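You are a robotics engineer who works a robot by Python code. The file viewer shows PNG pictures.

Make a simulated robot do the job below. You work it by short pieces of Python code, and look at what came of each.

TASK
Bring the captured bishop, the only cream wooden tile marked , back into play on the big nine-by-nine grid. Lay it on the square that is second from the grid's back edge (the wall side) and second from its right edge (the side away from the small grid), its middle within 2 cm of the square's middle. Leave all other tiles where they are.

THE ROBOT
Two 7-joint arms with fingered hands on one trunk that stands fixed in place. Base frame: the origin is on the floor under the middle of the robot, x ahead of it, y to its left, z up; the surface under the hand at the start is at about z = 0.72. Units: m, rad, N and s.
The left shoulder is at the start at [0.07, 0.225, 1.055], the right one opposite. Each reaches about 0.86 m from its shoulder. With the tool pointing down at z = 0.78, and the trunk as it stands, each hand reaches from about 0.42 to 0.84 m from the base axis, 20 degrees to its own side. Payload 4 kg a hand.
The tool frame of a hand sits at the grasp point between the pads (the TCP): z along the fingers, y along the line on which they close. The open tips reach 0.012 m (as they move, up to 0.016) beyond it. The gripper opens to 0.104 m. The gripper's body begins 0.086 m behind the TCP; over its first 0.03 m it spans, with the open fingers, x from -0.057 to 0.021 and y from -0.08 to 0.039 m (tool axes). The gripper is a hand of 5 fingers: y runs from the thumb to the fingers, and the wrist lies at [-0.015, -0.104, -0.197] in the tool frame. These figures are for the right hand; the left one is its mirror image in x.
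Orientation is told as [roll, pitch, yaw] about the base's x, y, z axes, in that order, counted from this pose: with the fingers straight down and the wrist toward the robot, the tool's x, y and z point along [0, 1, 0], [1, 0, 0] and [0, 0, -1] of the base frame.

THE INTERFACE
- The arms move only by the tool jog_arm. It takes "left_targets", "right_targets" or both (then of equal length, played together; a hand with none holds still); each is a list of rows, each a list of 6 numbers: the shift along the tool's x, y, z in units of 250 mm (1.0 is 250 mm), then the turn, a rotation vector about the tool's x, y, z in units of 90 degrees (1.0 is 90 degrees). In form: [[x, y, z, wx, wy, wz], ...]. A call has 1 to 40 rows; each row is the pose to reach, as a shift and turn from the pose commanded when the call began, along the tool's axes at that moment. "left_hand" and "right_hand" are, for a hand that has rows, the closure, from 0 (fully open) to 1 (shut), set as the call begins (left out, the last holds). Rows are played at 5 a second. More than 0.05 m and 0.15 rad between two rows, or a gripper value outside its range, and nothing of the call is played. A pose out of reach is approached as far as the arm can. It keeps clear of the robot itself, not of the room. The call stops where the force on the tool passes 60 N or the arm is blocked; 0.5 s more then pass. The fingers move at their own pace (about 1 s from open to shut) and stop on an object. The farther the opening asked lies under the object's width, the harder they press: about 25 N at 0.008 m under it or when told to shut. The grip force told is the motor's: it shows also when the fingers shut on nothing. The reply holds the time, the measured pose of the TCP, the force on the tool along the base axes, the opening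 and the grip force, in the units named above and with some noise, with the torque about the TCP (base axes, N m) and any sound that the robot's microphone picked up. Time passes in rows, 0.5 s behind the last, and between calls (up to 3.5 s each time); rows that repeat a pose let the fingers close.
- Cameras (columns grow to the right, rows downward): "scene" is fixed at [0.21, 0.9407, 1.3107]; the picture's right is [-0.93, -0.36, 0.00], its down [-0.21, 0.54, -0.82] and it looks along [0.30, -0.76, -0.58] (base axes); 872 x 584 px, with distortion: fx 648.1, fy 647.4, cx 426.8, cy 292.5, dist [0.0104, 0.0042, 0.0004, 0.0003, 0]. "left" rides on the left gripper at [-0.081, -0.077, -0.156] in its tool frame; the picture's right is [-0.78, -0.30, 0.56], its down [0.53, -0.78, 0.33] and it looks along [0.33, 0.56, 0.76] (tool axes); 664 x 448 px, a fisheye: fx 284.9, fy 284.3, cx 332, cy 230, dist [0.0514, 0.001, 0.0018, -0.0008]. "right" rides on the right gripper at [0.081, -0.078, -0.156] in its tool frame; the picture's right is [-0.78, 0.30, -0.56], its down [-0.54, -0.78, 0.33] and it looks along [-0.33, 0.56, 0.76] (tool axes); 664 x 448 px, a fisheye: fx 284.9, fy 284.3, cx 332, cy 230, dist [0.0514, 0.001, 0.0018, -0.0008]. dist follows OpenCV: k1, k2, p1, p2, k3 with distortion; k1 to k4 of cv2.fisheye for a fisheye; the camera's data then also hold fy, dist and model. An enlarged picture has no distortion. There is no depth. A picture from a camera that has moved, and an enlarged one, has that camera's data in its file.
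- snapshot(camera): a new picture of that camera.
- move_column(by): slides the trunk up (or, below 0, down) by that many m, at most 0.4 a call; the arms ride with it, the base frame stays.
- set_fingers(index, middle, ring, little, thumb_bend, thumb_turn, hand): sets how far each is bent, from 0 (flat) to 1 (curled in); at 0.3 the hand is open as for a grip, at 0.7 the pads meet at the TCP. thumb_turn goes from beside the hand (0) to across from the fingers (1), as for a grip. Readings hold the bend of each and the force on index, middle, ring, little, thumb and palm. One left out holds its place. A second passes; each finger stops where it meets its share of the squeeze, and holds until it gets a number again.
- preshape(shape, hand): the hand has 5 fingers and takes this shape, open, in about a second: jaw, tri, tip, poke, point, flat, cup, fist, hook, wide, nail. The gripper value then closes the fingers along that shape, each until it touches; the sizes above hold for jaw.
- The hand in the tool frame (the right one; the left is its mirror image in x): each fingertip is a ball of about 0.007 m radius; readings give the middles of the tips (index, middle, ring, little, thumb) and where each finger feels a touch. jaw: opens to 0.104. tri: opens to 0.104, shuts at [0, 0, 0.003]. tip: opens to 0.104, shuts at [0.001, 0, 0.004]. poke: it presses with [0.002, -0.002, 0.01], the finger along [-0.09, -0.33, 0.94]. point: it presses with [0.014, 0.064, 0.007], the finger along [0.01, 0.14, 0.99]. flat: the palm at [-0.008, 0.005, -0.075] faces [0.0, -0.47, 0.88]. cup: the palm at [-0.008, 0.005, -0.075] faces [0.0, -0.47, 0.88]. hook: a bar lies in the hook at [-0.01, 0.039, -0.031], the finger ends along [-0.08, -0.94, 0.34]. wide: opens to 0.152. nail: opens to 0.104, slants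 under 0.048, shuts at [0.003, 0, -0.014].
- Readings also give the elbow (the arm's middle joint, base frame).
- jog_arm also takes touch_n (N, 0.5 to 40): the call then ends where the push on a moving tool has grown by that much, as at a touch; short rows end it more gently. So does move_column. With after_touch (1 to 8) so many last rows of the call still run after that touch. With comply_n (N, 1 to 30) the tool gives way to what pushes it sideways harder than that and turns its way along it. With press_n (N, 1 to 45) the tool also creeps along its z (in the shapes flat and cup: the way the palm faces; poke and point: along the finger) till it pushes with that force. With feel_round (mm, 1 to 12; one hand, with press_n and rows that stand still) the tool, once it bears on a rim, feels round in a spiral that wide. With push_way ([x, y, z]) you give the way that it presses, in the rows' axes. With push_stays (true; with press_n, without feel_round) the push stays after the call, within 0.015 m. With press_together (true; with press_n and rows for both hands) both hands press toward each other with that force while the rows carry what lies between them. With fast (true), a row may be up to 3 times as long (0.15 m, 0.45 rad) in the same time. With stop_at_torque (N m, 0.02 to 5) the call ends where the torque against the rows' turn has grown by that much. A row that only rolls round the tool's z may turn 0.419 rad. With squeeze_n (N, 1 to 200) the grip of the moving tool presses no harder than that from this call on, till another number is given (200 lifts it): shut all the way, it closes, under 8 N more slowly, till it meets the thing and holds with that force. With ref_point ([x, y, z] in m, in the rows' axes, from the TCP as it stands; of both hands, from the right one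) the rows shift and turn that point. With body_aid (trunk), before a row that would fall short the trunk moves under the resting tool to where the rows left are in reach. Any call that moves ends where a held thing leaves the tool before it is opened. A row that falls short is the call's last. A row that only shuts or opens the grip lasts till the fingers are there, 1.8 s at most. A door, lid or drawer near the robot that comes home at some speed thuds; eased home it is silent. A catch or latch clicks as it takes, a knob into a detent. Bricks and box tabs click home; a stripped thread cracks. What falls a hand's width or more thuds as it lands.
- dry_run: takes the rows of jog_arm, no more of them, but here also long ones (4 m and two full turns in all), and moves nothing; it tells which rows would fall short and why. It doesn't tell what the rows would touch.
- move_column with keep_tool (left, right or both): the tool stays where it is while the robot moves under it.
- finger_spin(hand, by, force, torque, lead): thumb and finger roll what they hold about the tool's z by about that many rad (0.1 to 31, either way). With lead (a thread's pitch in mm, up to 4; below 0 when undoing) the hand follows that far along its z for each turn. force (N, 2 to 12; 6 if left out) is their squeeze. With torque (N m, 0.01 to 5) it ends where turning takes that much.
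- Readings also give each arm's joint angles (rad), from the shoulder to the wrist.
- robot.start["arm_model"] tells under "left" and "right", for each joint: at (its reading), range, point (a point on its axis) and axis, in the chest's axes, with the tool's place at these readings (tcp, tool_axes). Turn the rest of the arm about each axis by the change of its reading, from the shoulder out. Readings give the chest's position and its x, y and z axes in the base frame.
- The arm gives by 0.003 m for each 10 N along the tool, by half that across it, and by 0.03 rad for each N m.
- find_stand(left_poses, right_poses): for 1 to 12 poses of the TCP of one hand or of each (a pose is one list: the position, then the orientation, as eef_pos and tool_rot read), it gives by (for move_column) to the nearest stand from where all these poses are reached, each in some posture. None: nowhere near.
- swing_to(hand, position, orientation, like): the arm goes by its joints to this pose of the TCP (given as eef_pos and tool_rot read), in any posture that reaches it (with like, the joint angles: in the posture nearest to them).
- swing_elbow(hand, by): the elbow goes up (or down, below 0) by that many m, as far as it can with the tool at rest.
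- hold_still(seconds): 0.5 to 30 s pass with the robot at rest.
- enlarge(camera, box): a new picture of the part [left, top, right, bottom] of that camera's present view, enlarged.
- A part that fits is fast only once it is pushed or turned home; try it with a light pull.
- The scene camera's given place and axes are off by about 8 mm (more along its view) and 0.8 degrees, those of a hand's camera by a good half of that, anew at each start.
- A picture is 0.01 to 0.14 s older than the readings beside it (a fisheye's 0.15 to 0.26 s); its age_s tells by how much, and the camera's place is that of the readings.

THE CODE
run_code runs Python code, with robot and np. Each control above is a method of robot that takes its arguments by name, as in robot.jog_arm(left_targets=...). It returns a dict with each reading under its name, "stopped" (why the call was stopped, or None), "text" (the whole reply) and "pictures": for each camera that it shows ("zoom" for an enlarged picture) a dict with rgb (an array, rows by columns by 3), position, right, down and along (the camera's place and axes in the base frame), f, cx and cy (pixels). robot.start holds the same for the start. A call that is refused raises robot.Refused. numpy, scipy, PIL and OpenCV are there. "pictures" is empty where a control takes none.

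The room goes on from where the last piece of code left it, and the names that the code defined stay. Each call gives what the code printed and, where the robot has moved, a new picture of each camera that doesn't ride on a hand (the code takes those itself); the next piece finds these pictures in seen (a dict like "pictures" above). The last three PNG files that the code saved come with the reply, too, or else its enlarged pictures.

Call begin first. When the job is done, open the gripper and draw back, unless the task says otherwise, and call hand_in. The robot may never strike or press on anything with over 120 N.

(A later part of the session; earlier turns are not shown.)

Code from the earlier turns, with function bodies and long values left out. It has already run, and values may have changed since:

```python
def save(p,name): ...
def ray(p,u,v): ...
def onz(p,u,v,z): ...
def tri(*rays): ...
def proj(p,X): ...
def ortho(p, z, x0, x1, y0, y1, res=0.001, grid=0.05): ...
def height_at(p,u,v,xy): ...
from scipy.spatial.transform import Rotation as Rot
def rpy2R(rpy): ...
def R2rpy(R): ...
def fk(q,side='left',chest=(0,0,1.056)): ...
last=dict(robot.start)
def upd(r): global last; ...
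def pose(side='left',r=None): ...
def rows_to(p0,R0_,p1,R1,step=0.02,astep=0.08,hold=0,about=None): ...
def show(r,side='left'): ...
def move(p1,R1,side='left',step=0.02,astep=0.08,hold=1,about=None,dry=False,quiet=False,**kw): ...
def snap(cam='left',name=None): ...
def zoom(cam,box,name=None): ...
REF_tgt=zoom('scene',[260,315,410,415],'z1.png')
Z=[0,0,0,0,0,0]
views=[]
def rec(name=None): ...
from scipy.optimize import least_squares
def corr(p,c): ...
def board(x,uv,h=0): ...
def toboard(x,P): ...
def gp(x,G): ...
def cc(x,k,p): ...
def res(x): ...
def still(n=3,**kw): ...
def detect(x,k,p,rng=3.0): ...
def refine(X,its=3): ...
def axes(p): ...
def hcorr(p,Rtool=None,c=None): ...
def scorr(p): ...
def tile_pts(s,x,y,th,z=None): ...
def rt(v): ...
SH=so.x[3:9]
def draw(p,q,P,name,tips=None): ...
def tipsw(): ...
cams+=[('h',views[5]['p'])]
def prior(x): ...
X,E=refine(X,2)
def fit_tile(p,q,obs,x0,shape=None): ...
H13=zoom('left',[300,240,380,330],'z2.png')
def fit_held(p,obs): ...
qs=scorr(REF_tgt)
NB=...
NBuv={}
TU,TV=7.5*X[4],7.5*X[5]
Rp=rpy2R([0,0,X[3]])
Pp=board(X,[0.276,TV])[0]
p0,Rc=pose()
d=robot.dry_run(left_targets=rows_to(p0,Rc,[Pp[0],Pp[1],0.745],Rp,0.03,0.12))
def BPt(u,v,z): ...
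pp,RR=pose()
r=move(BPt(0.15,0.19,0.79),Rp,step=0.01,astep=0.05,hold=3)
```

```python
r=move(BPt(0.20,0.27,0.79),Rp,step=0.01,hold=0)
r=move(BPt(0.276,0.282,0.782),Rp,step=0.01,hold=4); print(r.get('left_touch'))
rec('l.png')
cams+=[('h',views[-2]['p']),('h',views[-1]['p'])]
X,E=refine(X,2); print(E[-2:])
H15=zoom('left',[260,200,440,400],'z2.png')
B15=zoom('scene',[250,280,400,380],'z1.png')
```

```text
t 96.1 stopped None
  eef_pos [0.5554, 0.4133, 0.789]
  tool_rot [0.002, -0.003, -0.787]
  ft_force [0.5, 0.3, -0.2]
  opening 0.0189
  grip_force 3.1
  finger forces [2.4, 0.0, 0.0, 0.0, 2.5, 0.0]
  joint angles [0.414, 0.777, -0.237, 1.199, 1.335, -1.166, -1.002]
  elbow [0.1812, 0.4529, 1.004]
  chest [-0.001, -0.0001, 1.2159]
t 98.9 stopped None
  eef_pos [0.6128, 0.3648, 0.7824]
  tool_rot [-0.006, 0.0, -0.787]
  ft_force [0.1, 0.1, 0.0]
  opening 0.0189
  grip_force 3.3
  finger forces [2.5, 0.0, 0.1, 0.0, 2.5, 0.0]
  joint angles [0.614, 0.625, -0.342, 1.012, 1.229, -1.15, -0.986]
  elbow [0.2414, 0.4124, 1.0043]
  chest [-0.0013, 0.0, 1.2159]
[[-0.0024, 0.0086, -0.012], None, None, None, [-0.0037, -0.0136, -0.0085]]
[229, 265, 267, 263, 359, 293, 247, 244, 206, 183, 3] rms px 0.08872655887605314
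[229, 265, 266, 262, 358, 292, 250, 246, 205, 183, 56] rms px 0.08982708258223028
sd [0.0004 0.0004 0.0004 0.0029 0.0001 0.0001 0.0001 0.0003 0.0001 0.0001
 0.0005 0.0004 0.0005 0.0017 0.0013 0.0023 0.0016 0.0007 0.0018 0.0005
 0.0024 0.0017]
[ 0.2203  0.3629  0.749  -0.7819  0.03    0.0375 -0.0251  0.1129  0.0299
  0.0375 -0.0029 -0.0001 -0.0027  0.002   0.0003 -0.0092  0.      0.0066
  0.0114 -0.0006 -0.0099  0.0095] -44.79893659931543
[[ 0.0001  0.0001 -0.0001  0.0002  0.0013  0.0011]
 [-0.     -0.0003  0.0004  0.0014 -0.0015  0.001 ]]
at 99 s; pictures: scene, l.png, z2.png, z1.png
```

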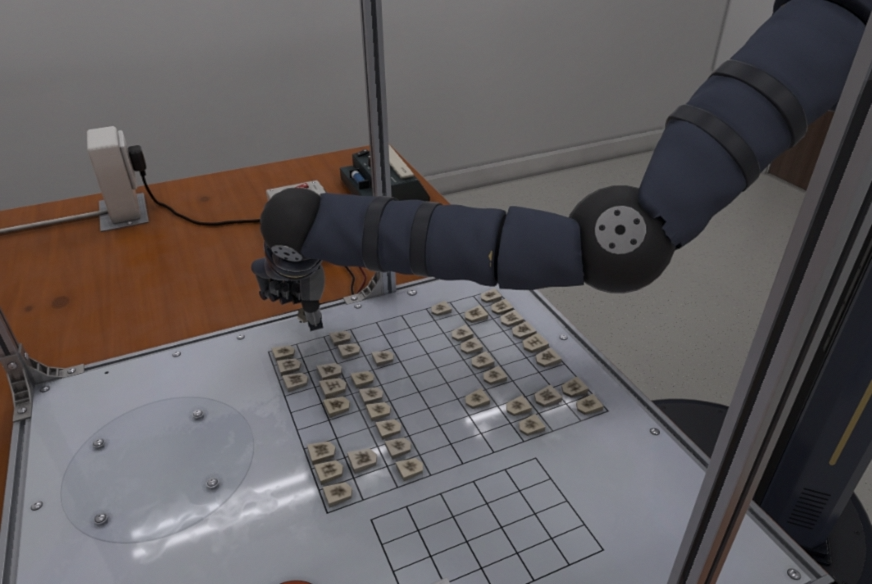

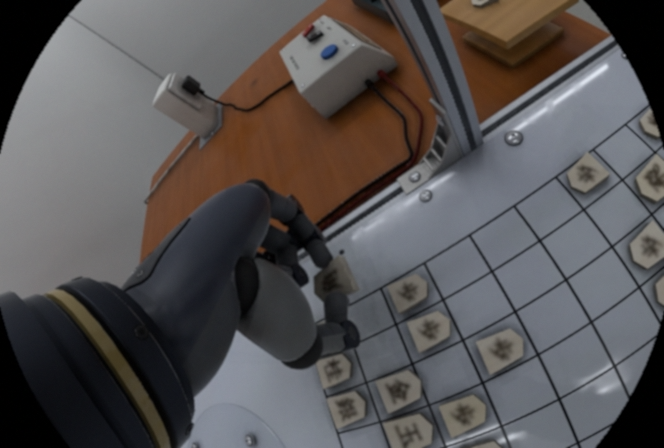

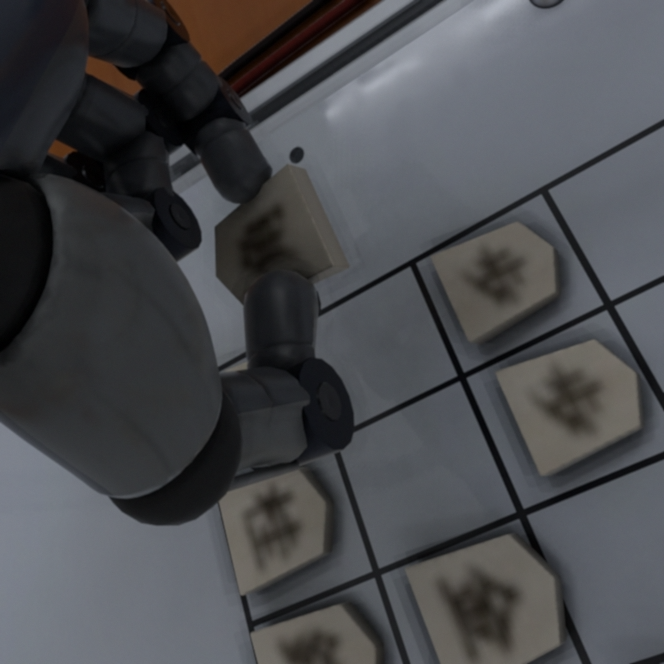

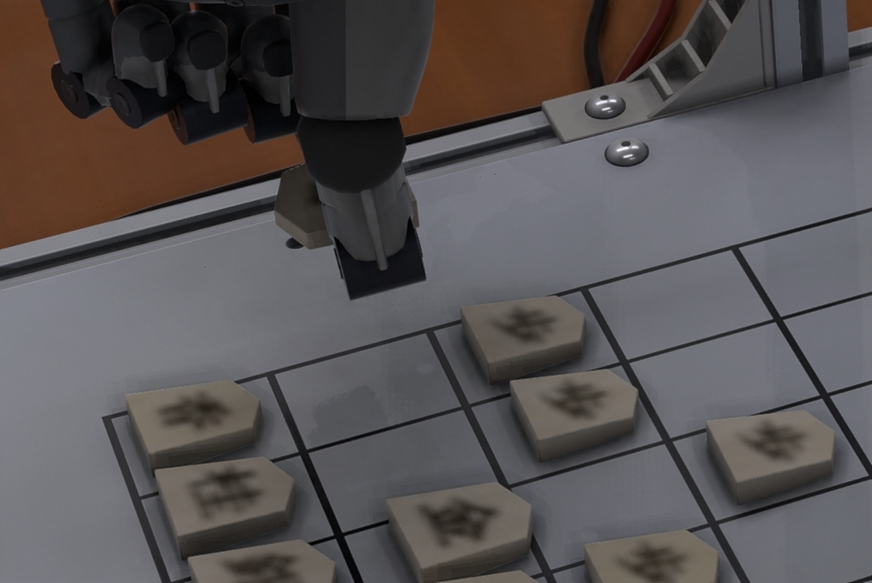

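```python
pp,RR=pose()
k,e=tri(ray(scorr(B15),415,250),ray(hcorr(H15),328,402)); print('knuckle tool',RR.T@(k-pp),e, 'tcp uv',toboard(X,pp))
TU,TV=7.5*X[4],7.5*X[5]; Rp=rpy2R([0,0,X[3]])
r=move(BPt(0.275,TV+0.001,0.762),Rp,step=0.004,hold=4); print(toboard(X,pose()[0]),r.get('left_touch'))
H16=zoom('left',[260,200,440,400],'z2.png')
B16=zoom('scene',[250,290,400,390],'z1.png')
```

```text
knuckle tool [-0.0086 -0.0425 -0.0168] [0.0006482618757289079, 0.0006482618757289287] tcp uv [[0.2772 0.2779]]
t 101.0 stopped None
  eef_pos [0.6142, 0.3691, 0.7628]
  tool_rot [0.002, -0.003, -0.787]
  ft_force [-0.2, -0.4, 0.3]
  opening 0.0189
  grip_force 3.5
  finger forces [2.4, 0.0, 0.0, 0.0, 2.5, 0.1]
  joint angles [0.62, 0.599, -0.34, 0.932, 1.236, -1.115, -1.059]
  elbow [0.2504, 0.4063, 1.0003]
  chest [-0.0013, 0.0, 1.2159]
[[0.2752 0.2819]] [[-0.0027, 0.0089, -0.0115], None, None, None, [-0.0042, -0.014, -0.0085]]
at 101 s; pictures: scene, z2.png, z1.png
```

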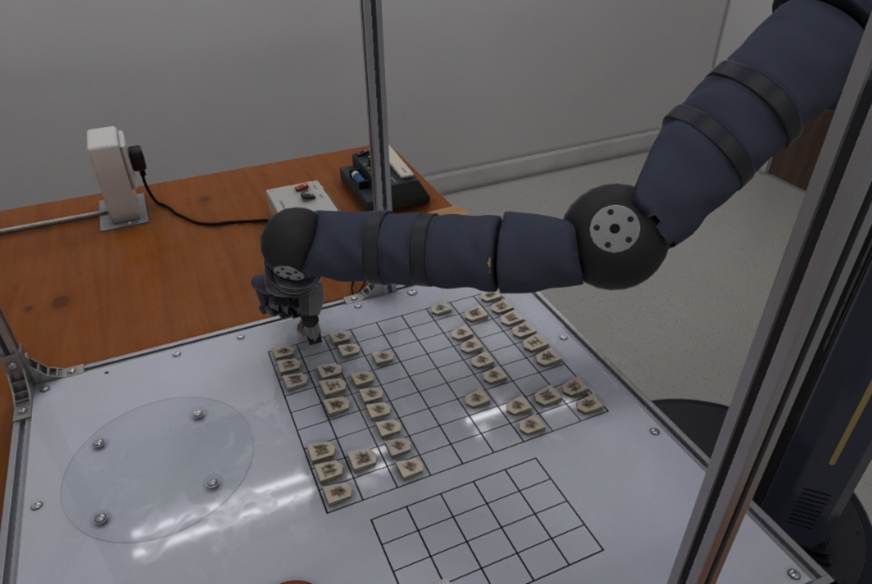

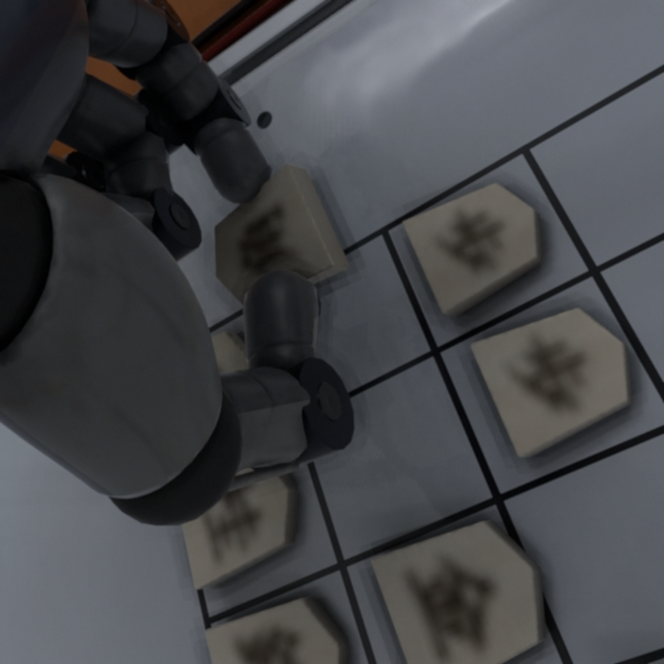

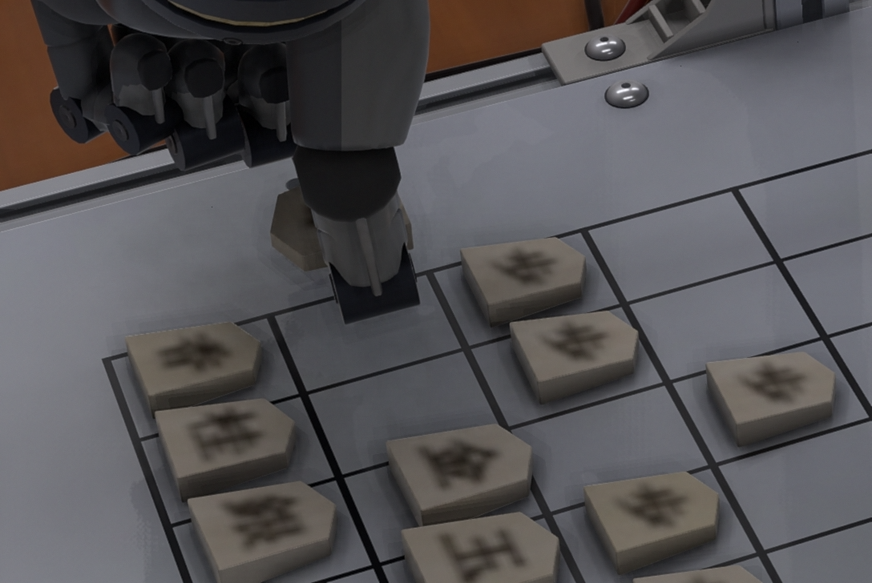

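```python
r=move(BPt(0.275,TV+0.001,0.754),Rp,step=0.003,hold=2,quiet=True)
r=move(BPt(0.275,TV+0.001,0.7445),Rp,step=0.0008,hold=0,touch_n=1.5)
r=still(3); show(r); print(toboard(X,pose()[0]),r['left_mean force'],r.get('left_touch'))
H17=zoom('left',[260,200,440,400],'z2.png')
B17=zoom('scene',[250,290,400,390],'z1.png')
```

```text
t 105.0 stopped stopped in row 11 (left hand): the force on the tool changed by as much as was asked; the commanded pose now lies on the row's line, as far along as the tool got
  eef_pos [0.6138, 0.3703, 0.7472]
  tool_rot [0.002, -0.002, -0.782]
  ft_force [0.0, 0.0, 1.2]
  opening 0.0186
  grip_force 3.1
  finger forces [2.7, 0.0, 0.1, 0.0, 2.8, 0.0]
  joint angles [0.625, 0.578, -0.337, 0.869, 1.237, -1.086, -1.103]
  elbow [0.2519, 0.4017, 1.0009]
  chest [-0.0014, -0.0001, 1.2159]
t 105.7 stopped None
  eef_pos [0.6138, 0.3703, 0.7472]
  tool_rot [0.002, -0.002, -0.782]
  ft_force [0.3, 0.1, 0.2]
  opening 0.0186
  grip_force 2.8
  finger forces [2.7, 0.0, 0.1, 0.0, 2.9, 0.0]
  joint angles [0.625, 0.578, -0.337, 0.869, 1.237, -1.086, -1.103]
  elbow [0.2519, 0.4017, 1.0009]
  chest [-0.0014, -0.0001, 1.2159]
[[0.2741 0.2825]] [-0.15, -0.24, 0.63] [[-0.0033, 0.0092, -0.0123], None, None, None, [-0.0031, -0.0125, -0.0094]]
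at 106 s; pictures: scene, z2.png, z1.png
```

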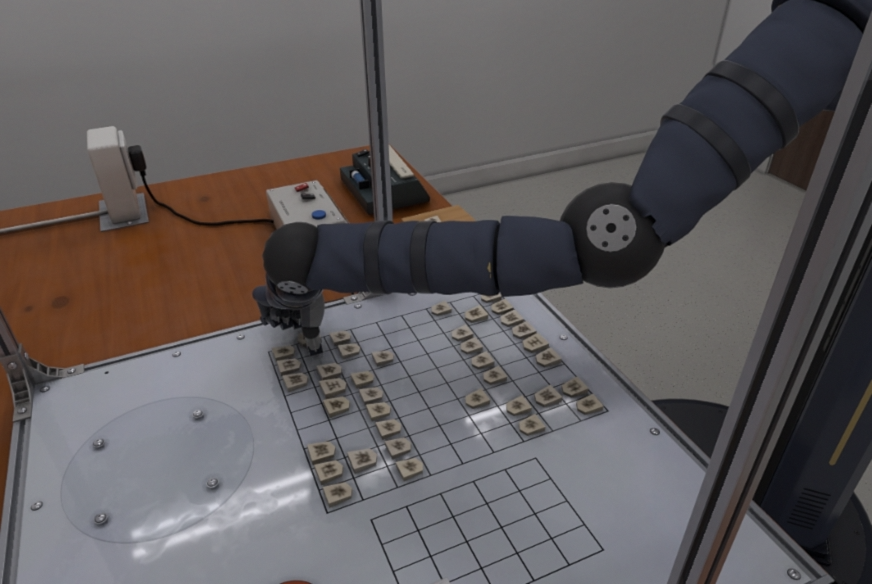

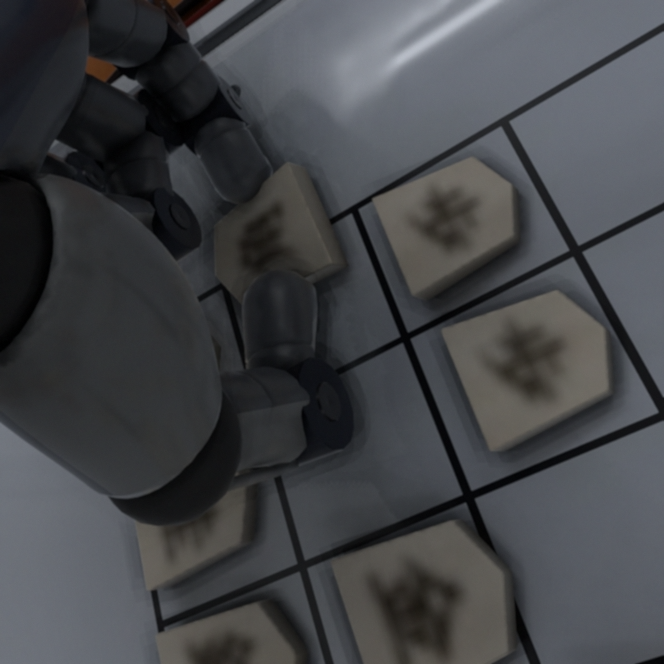

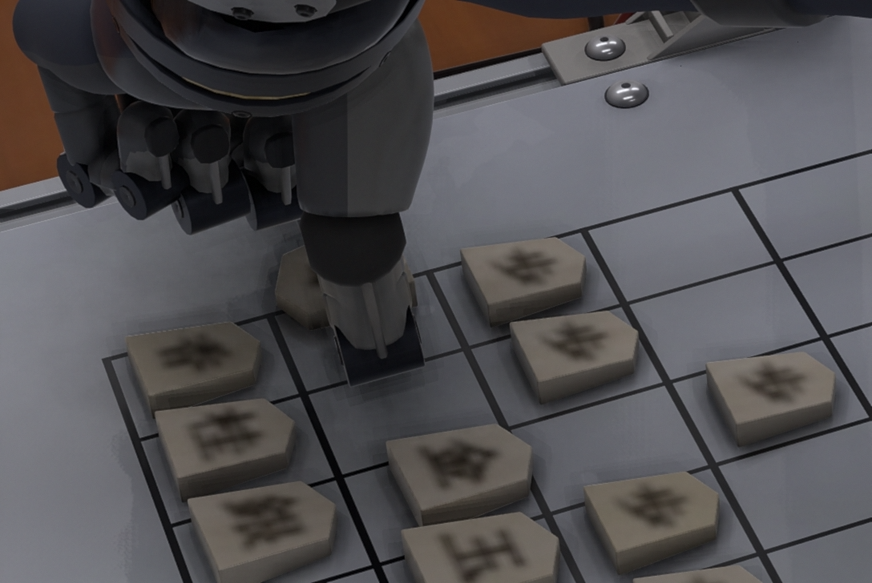

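```python
pp,RR=pose()
r=move(pp-[0,0,0.001],RR,step=0.001,hold=1,quiet=True)
r=still(6,left_hand=0.70); show(r); print(r['left_fingertips'])
H18=zoom('left',[260,200,440,400],'z3.png')
pp,RR=pose()
assert max(r['left_finger forces'])<0.5
r=move(pp+[0,0,0.012],RR,step=0.003,hold=0,quiet=True)
r=move(pp+[0,0,0.05],RR,step=0.008,hold=4)
H19=zoom('left',[300,220,460,380],'z2.png')
B19=zoom('scene',[250,290,400,390],'z1.png')
```

```text
t 108.4 stopped None
  eef_pos [0.614, 0.3705, 0.7467]
  tool_rot [0.002, -0.004, -0.782]
  ft_force [-0.2, -0.6, 0.0]
  opening 0.032
  grip_force 0.1
  finger forces [0.0, 0.0, 0.0, 0.0, 0.0, 0.0]
  joint angles [0.625, 0.576, -0.337, 0.866, 1.237, -1.084, -1.105]
  elbow [0.2519, 0.4017, 1.0009]
  chest [-0.0013, 0.0, 1.2159]
[[-0.0016, 0.0229, -0.0143], [0.0098, -0.0036, -0.0468], [0.0251, -0.0066, -0.055], [0.0362, -0.0074, -0.062], [-0.0014, -0.0248, -0.0146]]
t 111.7 stopped None
  eef_pos [0.6158, 0.3718, 0.7976]
  tool_rot [0.002, -0.002, -0.782]
  ft_force [0.6, -0.1, -0.4]
  opening 0.032
  grip_force 0.1
  finger forces [0.1, 0.0, 0.0, 0.1, 0.0, 0.0]
  joint angles [0.625, 0.639, -0.33, 1.03, 1.223, -1.169, -0.97]
  elbow [0.2433, 0.4161, 1.008]
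  chest [-0.0013, 0.0, 1.2159]
at 112 s; pictures: scene, z3.png, z2.png, z1.png
```

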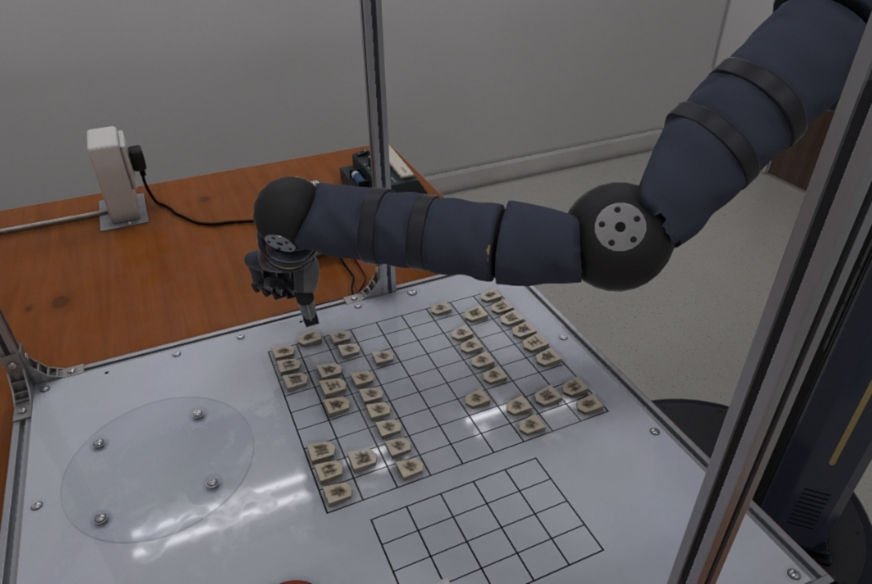

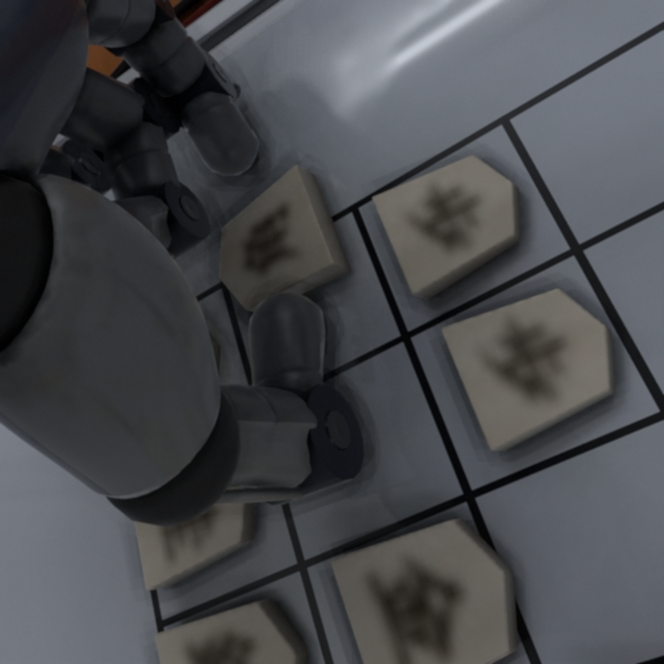

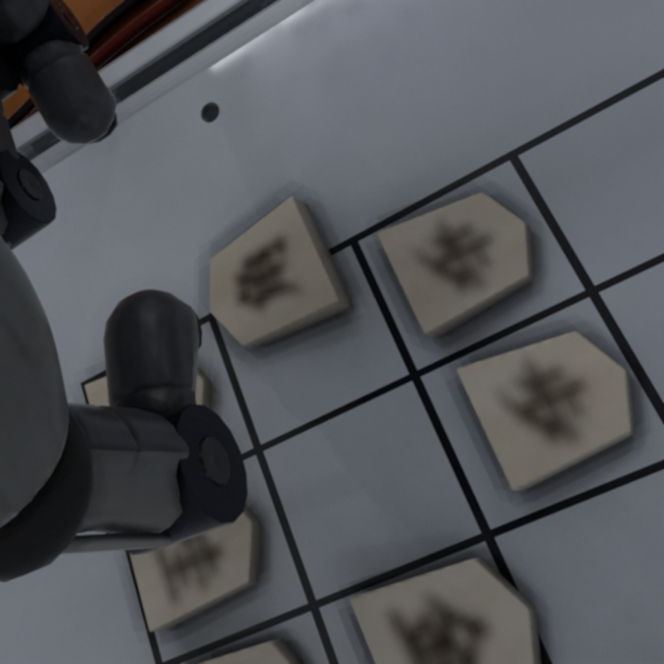

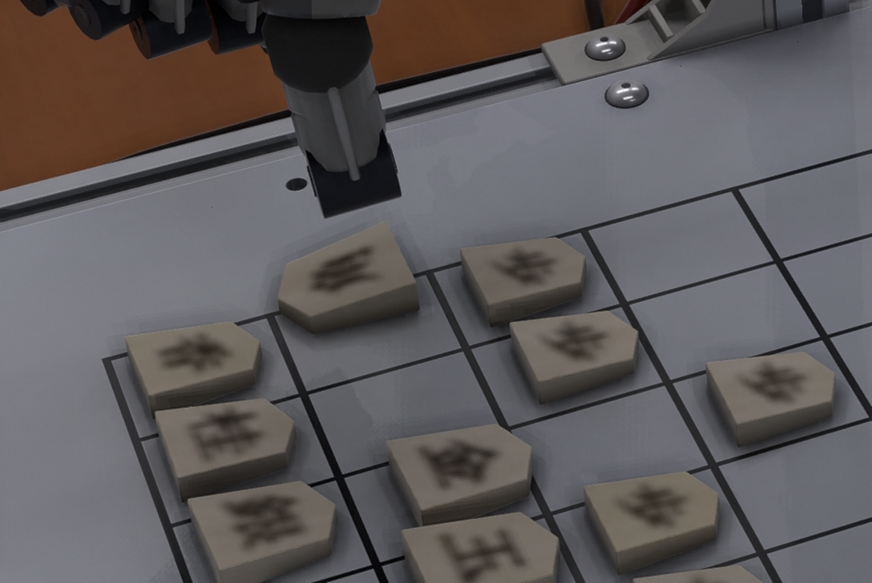

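```python
TP=fit_tile(H19,hcorr(H19),{0:(292,196),1:(339,296),2:(243,346),3:(211,312),4:(210,260),6:(351,309)},[0.613,0.372,0.8]); print(toboard(X,np.r_[TP[:2],0]))
TP2=fit_tile(B19,scorr(B19),{0:(386,222),1:(416,282),2:(310,317),3:(278,299),4:(286,264),6:(419,309)},[0.613,0.372,0.8]); print(toboard(X,np.r_[TP2[:2],0]))
pp,RR=pose()
r=move(pp+[0,0,0.015],RR,step=0.008,hold=1,quiet=True)
r=upd(robot.preshape(shape='poke',hand='left')); print(r['text'][:700])
r=still(3)
H20=zoom('left',[230,170,430,370],'z2.png')
B20=zoom('scene',[230,260,410,380],'z1.png')
```

```text
tile [0.6111 0.3733 0.805 ] 46.1254940868361 res [-0.6 -0.5 -0.4  4.  -0.2  0.1 -1.7  0.1 -0.4 -0.4  2.8 -3.5]
[[0.27   0.2827]]
tile [0.611  0.3737 0.7972] 45.67405874928751 res [-0.1 -0.7  0.5  0.5 -0.3 -0.  -0.9 -0.7 -0.3  0.5  1.2  0.4]
[[0.2696 0.2829]]
time: 114.1
left_eef_pos: [0.6153, 0.3697, 0.814]
left_tool_rot: [0.002, -0.004, -0.782]
left_ft_force: [0.6, -0.1, 0.5]
left_moment: [-0.02, -0.02, 0.0]
left_opening: 0.0001
left_grip_force: 0.0
left_shape: poke
left_bend: [0.68, 0.9, 0.93, 0.92, 1.0, 0.93]
left_finger forces: [0.0, 0.0, 0.0, 0.0, 0.0, 0.0]
left_fingertips: [[-0.002, 0.0066, 0.0054], [0.0091, -0.0026, -0.0425], [0.0242, -0.0069, -0.051], [0.0393, -0.0086, -0.055], [-0.0109, 0.0019, -0.038]]
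left_joint angles: [0.63, 0.654, -0.328, 1.075, 1.22, -1.197, -0.93]
left_elbow: [0.241, 0.424, 1.0119]
right_eef_pos: [0.5814, 0.0059, 1.1703]
right_tool_rot: [-0.001, 0.0, -0.001]
right_ft_force: [-0.2, 0.7, -0.2]
right_moment: [0.01,
at 115 s; pictures: scene, z2.png, z1.png
```

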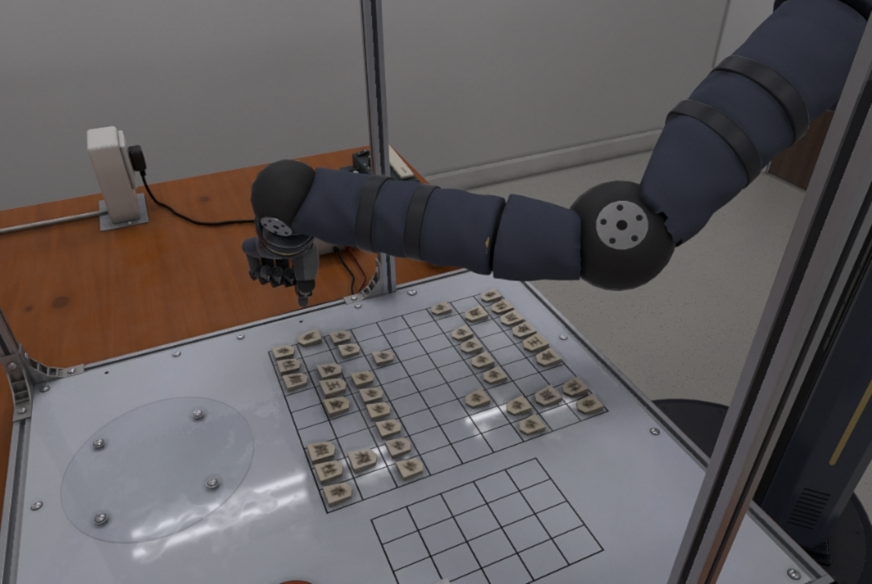

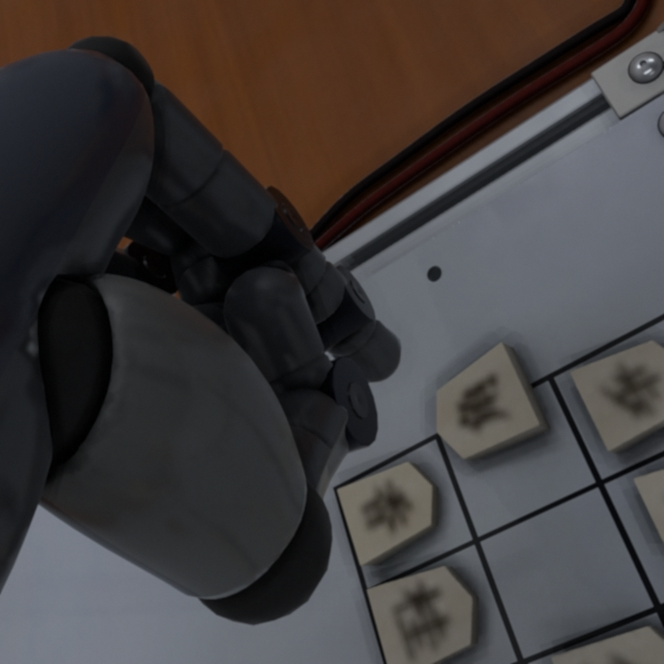

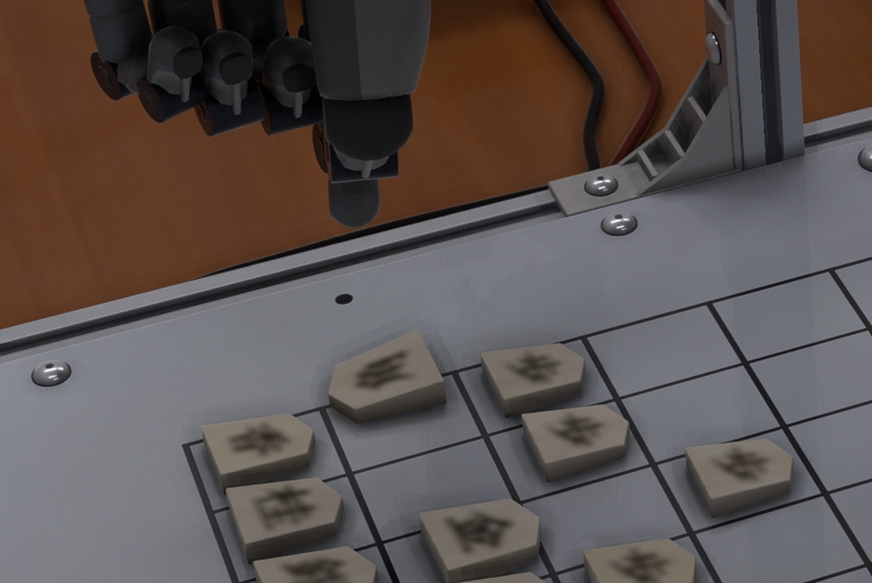

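```python
pp,RR=pose()
k,e=tri(ray(scorr(B20),392,150),ray(hcorr(H20),356,400)); print('thumb knuckle tool',RR.T@(k-pp),e)
k,e=tri(ray(scorr(B20),355,203),ray(hcorr(H20),373,353)); print('index ball tool',RR.T@(k-pp),e)
u0,v0=0.2622,0.2850
r=move(BPt(u0,v0,0.777),Rp,step=0.008,hold=3,quiet=True); print(toboard(X,pose()[0]))
r=move(BPt(u0,v0,0.765),Rp,step=0.0008,hold=0,touch_n=1.2)
r=still(3); show(r); print(toboard(X,pose()[0]),r['left_mean force'],r.get('left_touch'),r['left_fingertips'])
H21=zoom('left',[290,230,410,350],'z2.png')
B21=zoom('scene',[250,290,400,390],'z1.png')
```

```text
thumb knuckle tool [-0.0099 -0.0214 -0.0226] [0.0005010045709633043, 0.0005010045709632712]
index ball tool [-0.0025 -0.0011  0.0059] [0.0010123206742431604, 0.001012320674243236]
[[0.2606 0.2867]]
t 119.7 stopped stopped in row 13 (left hand): the force on the tool changed by as much as was asked; the commanded pose now lies on the row's line, as far along as the tool got
  eef_pos [0.6071, 0.3805, 0.7677]
  tool_rot [0.002, 0.004, -0.779]
  ft_force [0.5, -0.1, 1.8]
  opening 0.0001
  grip_force 0.0
  finger forces [0.7, 0.0, 0.0, 0.0, 0.0, 0.0]
  joint angles [0.6, 0.623, -0.319, 0.962, 1.236, -1.133, -1.047]
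  elbow [0.2407, 0.4135, 1.0005]
  chest [-0.0013, -0.0001, 1.2159]
t 120.4 stopped None
  eef_pos [0.6055, 0.3799, 0.767]
  tool_rot [0.002, 0.004, -0.779]
  ft_force [0.9, 0.1, 0.4]
  opening 0.0001
  grip_force 0.1
  finger forces [0.2, 0.1, 0.0, 0.1, 0.1, 0.1]
  joint angles [0.597, 0.625, -0.319, 0.969, 1.236, -1.133, -1.044]
  elbow [0.2371, 0.4151, 1.0019]
  chest [-0.0013, 0.0, 1.2159]
[[0.2614 0.2835]] [-0.07, 0.05, 0.4] None [[-0.0016, -0.0013, 0.0028], [0.0094, -0.0041, -0.0476], [0.0248, -0.0072, -0.0554], [0.038, -0.0096, -0.0617], [-0.0063, -0.0024, -0.041]]
at 120 s; pictures: scene, z2.png, z1.png
```

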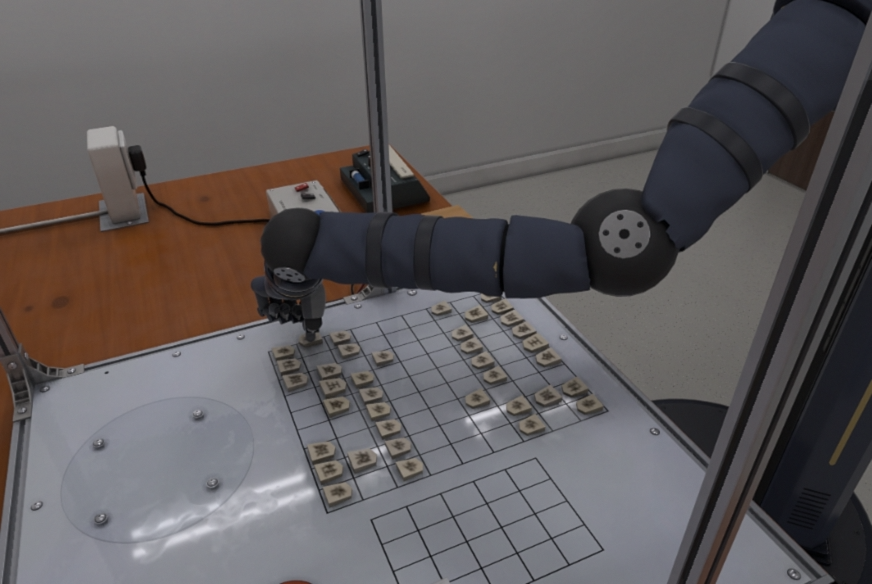

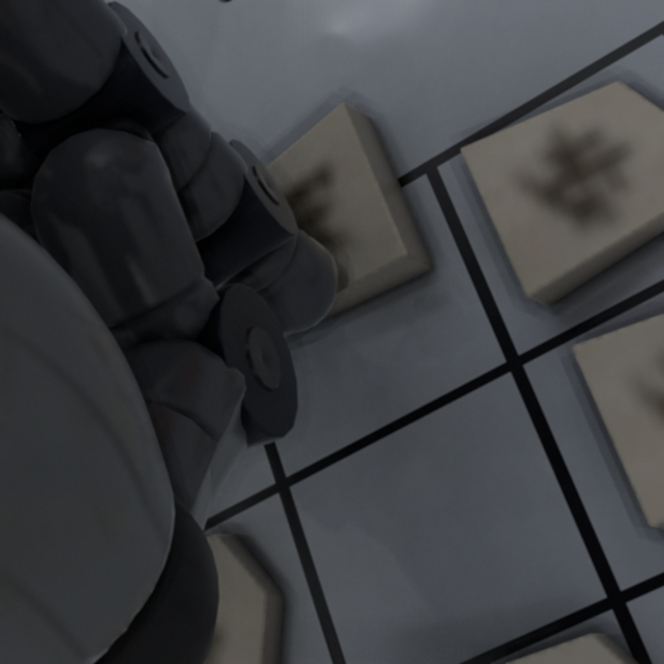

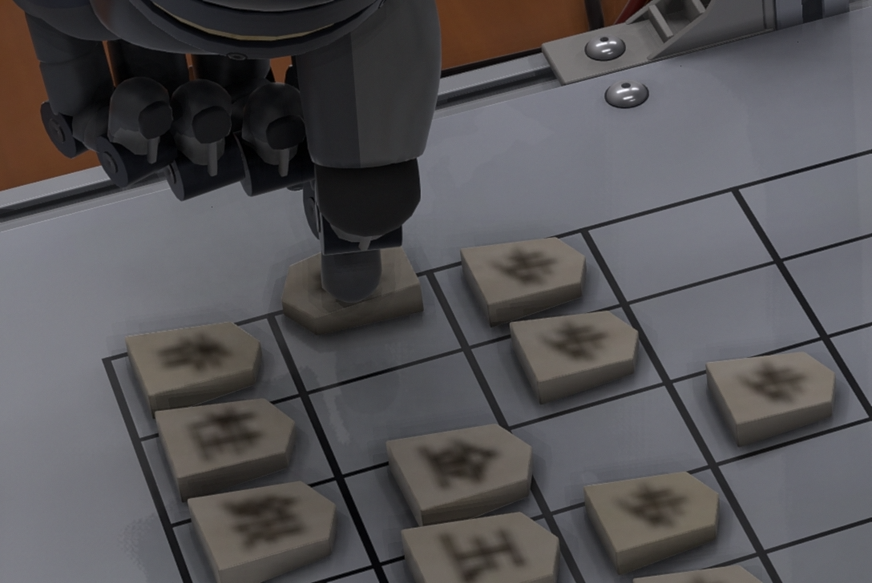

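```python
pp,RR=pose()
r=move(pp+[0,0,0.005],RR,step=0.003,hold=2,quiet=True)
r=move(BPt(0.267,0.2835,0.772),Rp,step=0.003,hold=3,quiet=True); print(toboard(X,pose()[0]))
r=move(BPt(0.267,0.2835,0.765),Rp,step=0.0007,hold=0,touch_n=1.2,quiet=True)
r=still(3); print(pose()[0],toboard(X,pose()[0]),r['left_mean force'],r.get('left_touch'),r['left_fingertips'][0])
B22=zoom('scene',[250,290,400,390],'z1.png')
def slide(du,dv,n=None,press=1.5):
    n=n or int(np.ceil(np.hypot(du,dv)/0.001))
    rows=[[dv*k/n/0.25,du*k/n/0.25,0,0,0,0] for k in range(1,n+1)]
    r=upd(robot.jog_arm(left_targets=[Z]*3+rows+[rows[-1]]*2,press_n=press,push_way=[0,0,1]))
    print(r['stopped'],pose()[0],toboard(X,pose()[0]),r.get('left_mean force'),r['left_finger forces'],r.get('left_touch'),r['left_fingertips'][0]); return r
r=slide(-0.008,0)
B23=zoom('scene',[250,290,400,390],'z2.png')
H23=zoom('left',[290,230,410,350],'z3.png')
```

```text
[[0.2666 0.2828]]
[0.6101 0.3759 0.7674] [[0.2675 0.2839]] [-0.08, 0.12, 0.24] None [-0.0022, 0.0008, 0.0031]
None [0.6039 0.3811 0.7676] [[0.2594 0.2832]] [0.16, -0.25, 2.32] [2.7, 0.0, 0.0, 0.1, 0.0, 0.1] [[-0.0055, 0.0038, 0.0115], None, None, None, None] [-0.0019, 0.0008, 0.0031]
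at 128 s; pictures: scene, z1.png, z2.png, z3.png
```

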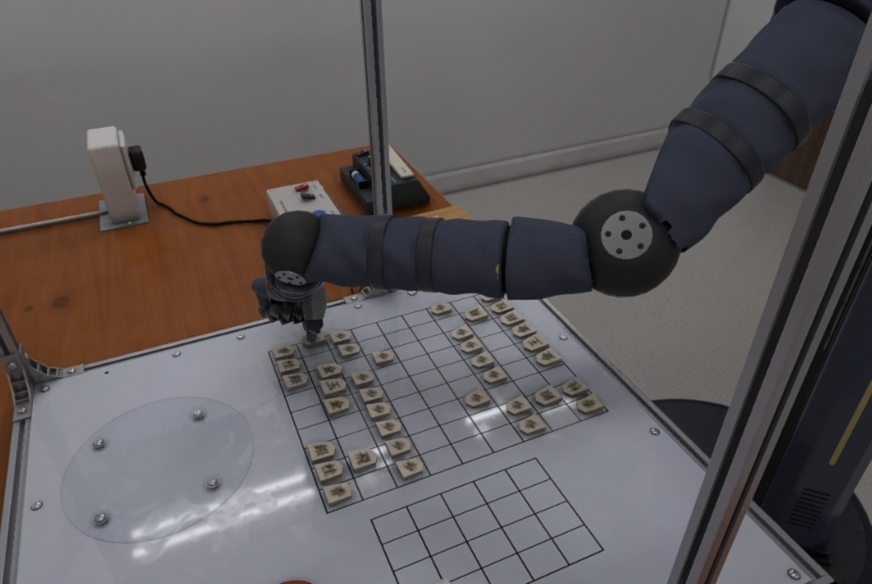

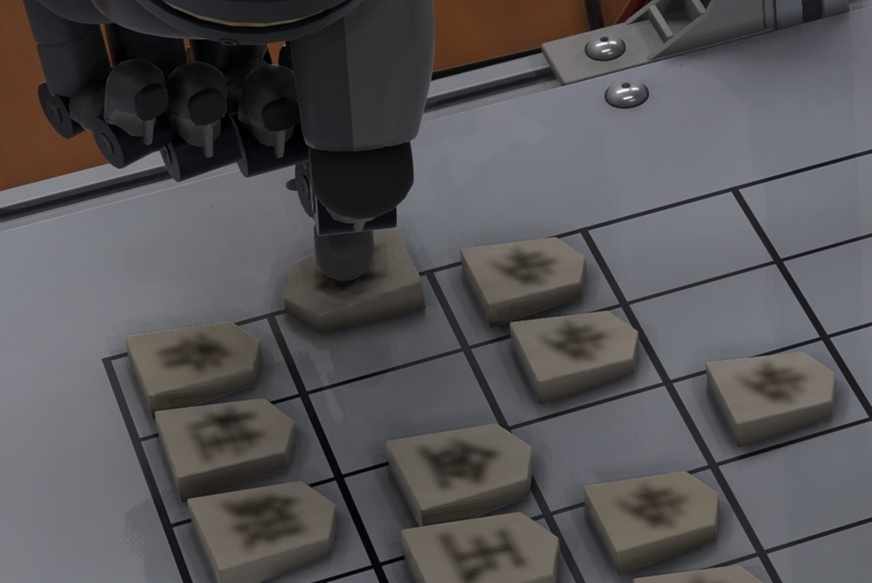

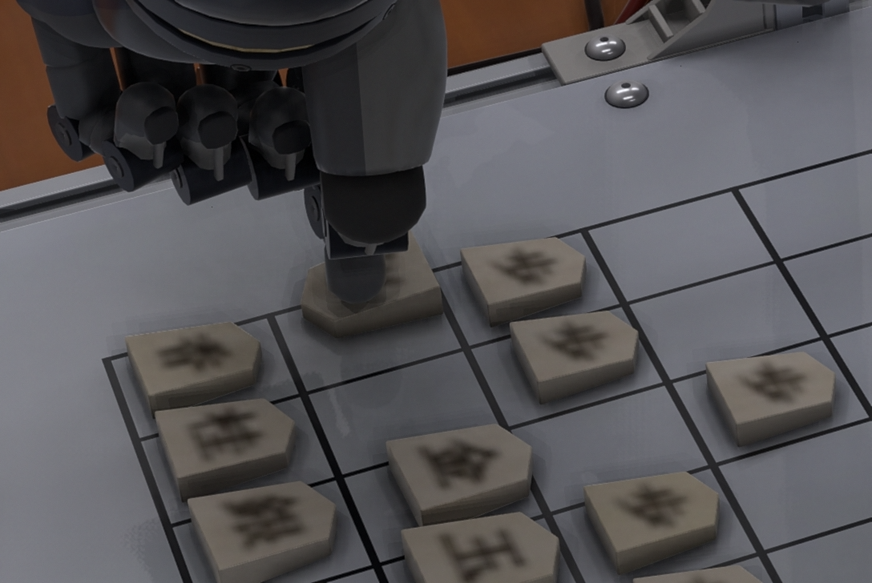

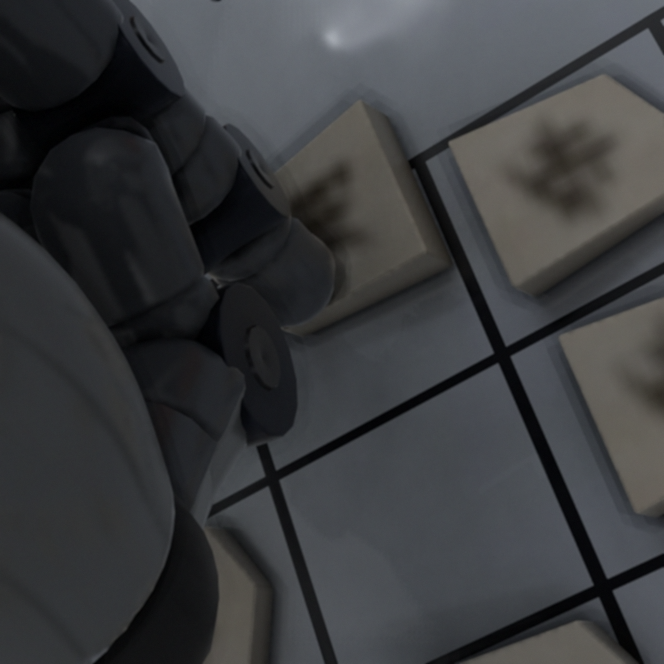

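```python
pp,RR=pose()
r=move(pp+[0,0,0.008],RR,step=0.003,hold=0,quiet=True)
r=move(pp+[0,0,0.045],RR,step=0.008,hold=1,quiet=True)
r=upd(robot.preshape(shape='point',hand='left'))
Rq=Rp@Rot.from_rotvec([-np.radians(6),0,0]).as_matrix()
print('finger dir (u,v,z):',np.array([[np.cos(X[3]),np.sin(X[3]),0],[-np.sin(X[3]),np.cos(X[3]),0],[0,0,1]])@Rq@np.array([-0.01,0.14,0.99]))
r=still(5); print(r['left_fingertips'])
FT=np.array(r['left_fingertips'][0])
r=move(BPt(0.268,0.279,0.80)-Rq@FT,Rq,step=0.01,hold=4); print(r['left_fingertips'])
H24=zoom('left',[270,170,450,350],'z2.png')
B24=zoom('scene',[250,290,400,390],'z1.png')
```

```text
finger dir (u,v,z): [ 0.2427 -0.01   -0.9699]
[[-0.0123, 0.0629, -0.0007], [0.0085, -0.0074, -0.0573], [0.0252, -0.0102, -0.0632], [0.0369, -0.0106, -0.066], [-0.0177, 0.0311, -0.0265]]
t 135.7 stopped None
  eef_pos [0.5705, 0.4234, 0.7912]
  tool_rot [0.008, -0.103, -0.787]
  ft_force [0.3, 0.4, 0.4]
  opening 0.0959
  grip_force 0.1
  finger forces [0.0, 0.0, 0.0, 0.0, 0.0, 0.0]
  joint angles [0.433, 0.74, -0.162, 1.094, 1.405, -1.161, -1.147]
  elbow [0.1913, 0.4467, 1.0021]
  chest [-0.0014, 0.0001, 1.2159]
[[-0.0123, 0.0629, -0.0007], [0.0085, -0.0074, -0.0573], [0.0252, -0.0102, -0.0632], [0.0369, -0.0106, -0.066], [-0.0177, 0.0311, -0.0265]]
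at 136 s; pictures: scene, z2.png, z1.png
```

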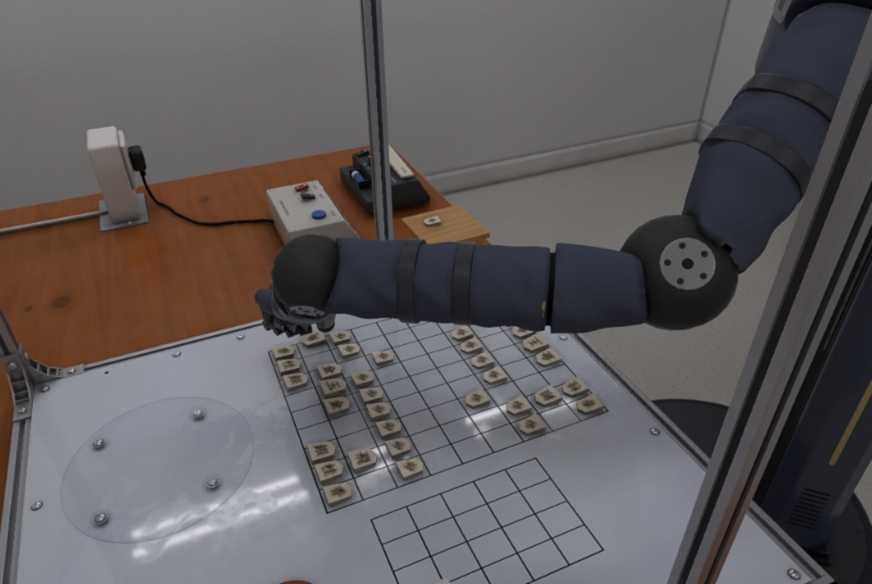

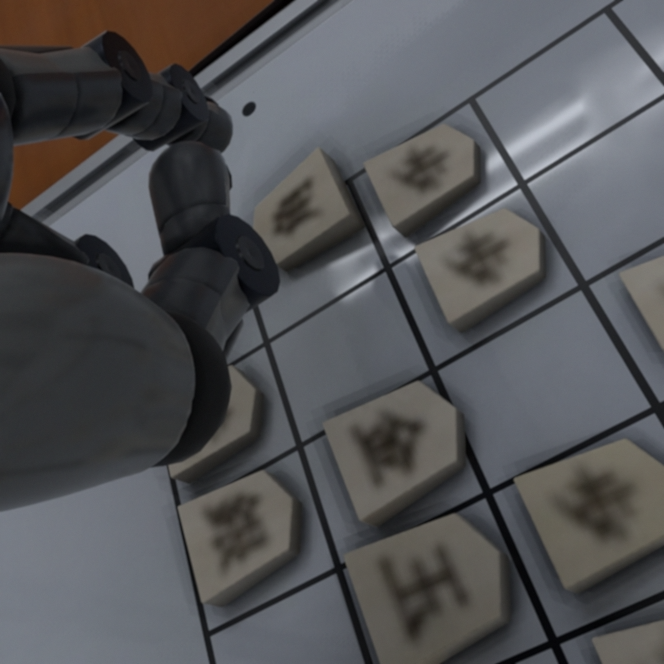

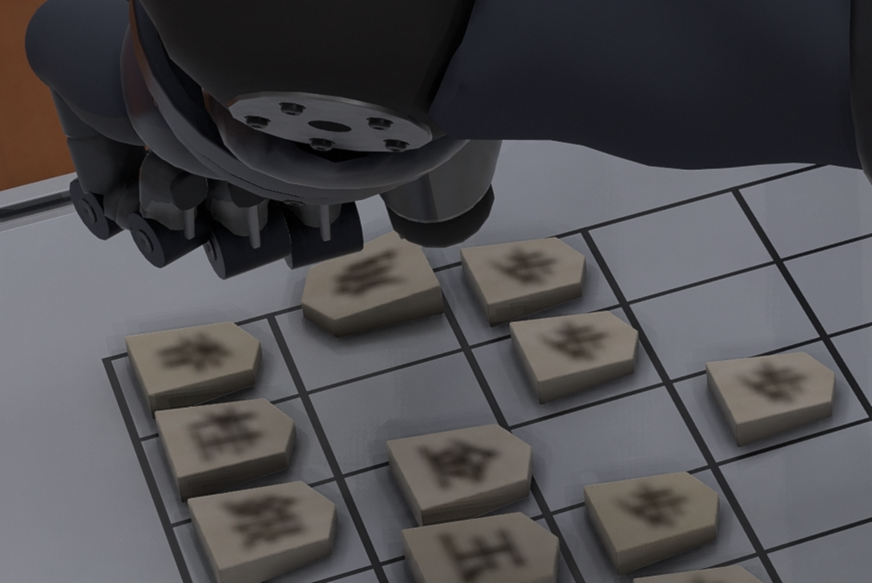

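```python
TP=fit_tile(H24,hcorr(H24),{0:(318,148),1:(353,212),2:(280,263),4:(254,209),6:(362,225)},TP); print(toboard(X,np.r_[TP[:2],0]))
TP2=fit_tile(B24,scorr(B24),{1:(439,286),2:(332,319),3:(302,302),4:(309,268),6:(443,312)},TP); print(toboard(X,np.r_[TP2[:2],0]))
tu,tv=toboard(X,np.r_[(TP[:2]+TP2[:2])/2,0])[0]
def ftip():
    pp,RR=pose(); w=pp+RR@np.array(last['left_fingertips'][0]); return np.r_[toboard(X,w)[0],w[2]]
r=move(BPt(tu,tv-0.001,0.770)-Rq@FT,Rq,step=0.006,hold=3,quiet=True); print(ftip())
r=move(BPt(tu,tv-0.001,0.759)-Rq@FT,Rq,step=0.0008,hold=0,touch_n=1.2,quiet=True); print(r['stopped'])
r=still(3); print(ftip(),r['left_mean force'],r.get('left_touch'),r['left_finger forces'])
H25=zoom('left',[270,170,450,350],'z1.png')
def slide(du,dv,press=1.5,stepm=0.001):
    n=int(np.ceil(np.hypot(du,dv)/stepm)); RR=pose()[1]
    d=RR.T@(board(X,[du,dv])[0]-board(X,[0,0])[0]); pw=RR.T@np.array([0,0,-1.])
    rows=[[float(a) for a in d*k/n/0.25]+[0,0,0] for k in range(1,n+1)]
    r=upd(robot.jog_arm(left_targets=[Z]*3+rows+[rows[-1]]*2,press_n=press,push_way=[float(a) for a in pw]))
    print(r['stopped'],ftip(),r.get('left_mean force'),r['left_finger forces'],r.get('left_touch'),r['left_fingertips'][0]); return r
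r=slide(-0.008,0.001)
H26=zoom('left',[270,170,450,350],'z2.png')
B26=zoom('scene',[250,290,400,390],'z3.png')
```

```text
tile [0.6041 0.3727 0.8356] 47.87836664170296 res [-0.2 -2.2 -2.  -0.2 -2.7  2.3  0.1  0.   4.4 -0.2]
[[0.2655 0.2774]]
tile [0.6054 0.3728 0.7932] 45.4485336916255 res [ 0.7 -0.3  0.9  1.  -1.8 -0.8 -0.2 -0.6  0.3  0.6]
[[0.2664 0.2784]]
[0.2653 0.2779 0.7725]
stopped in row 14 (left hand): the force on the tool changed by as much as was asked; the commanded pose now lies on the row's line, as far along as the tool got
[0.2648 0.2737 0.7633] [-0.18, -0.34, 1.45] [[-0.0154, 0.0617, 0.0054], None, None, None, None] [1.7, 0.0, 0.0, 0.0, 0.0, 0.1]
None [0.2575 0.2751 0.762 ] [0.1, 0.16, 1.51] [1.7, 0.0, 0.1, 0.0, 0.0, 0.1] [[-0.0143, 0.0616, 0.0066], None, None, None, None] [-0.0141, 0.0628, -0.0005]
at 145 s; pictures: scene, z1.png, z2.png, z3.png
```

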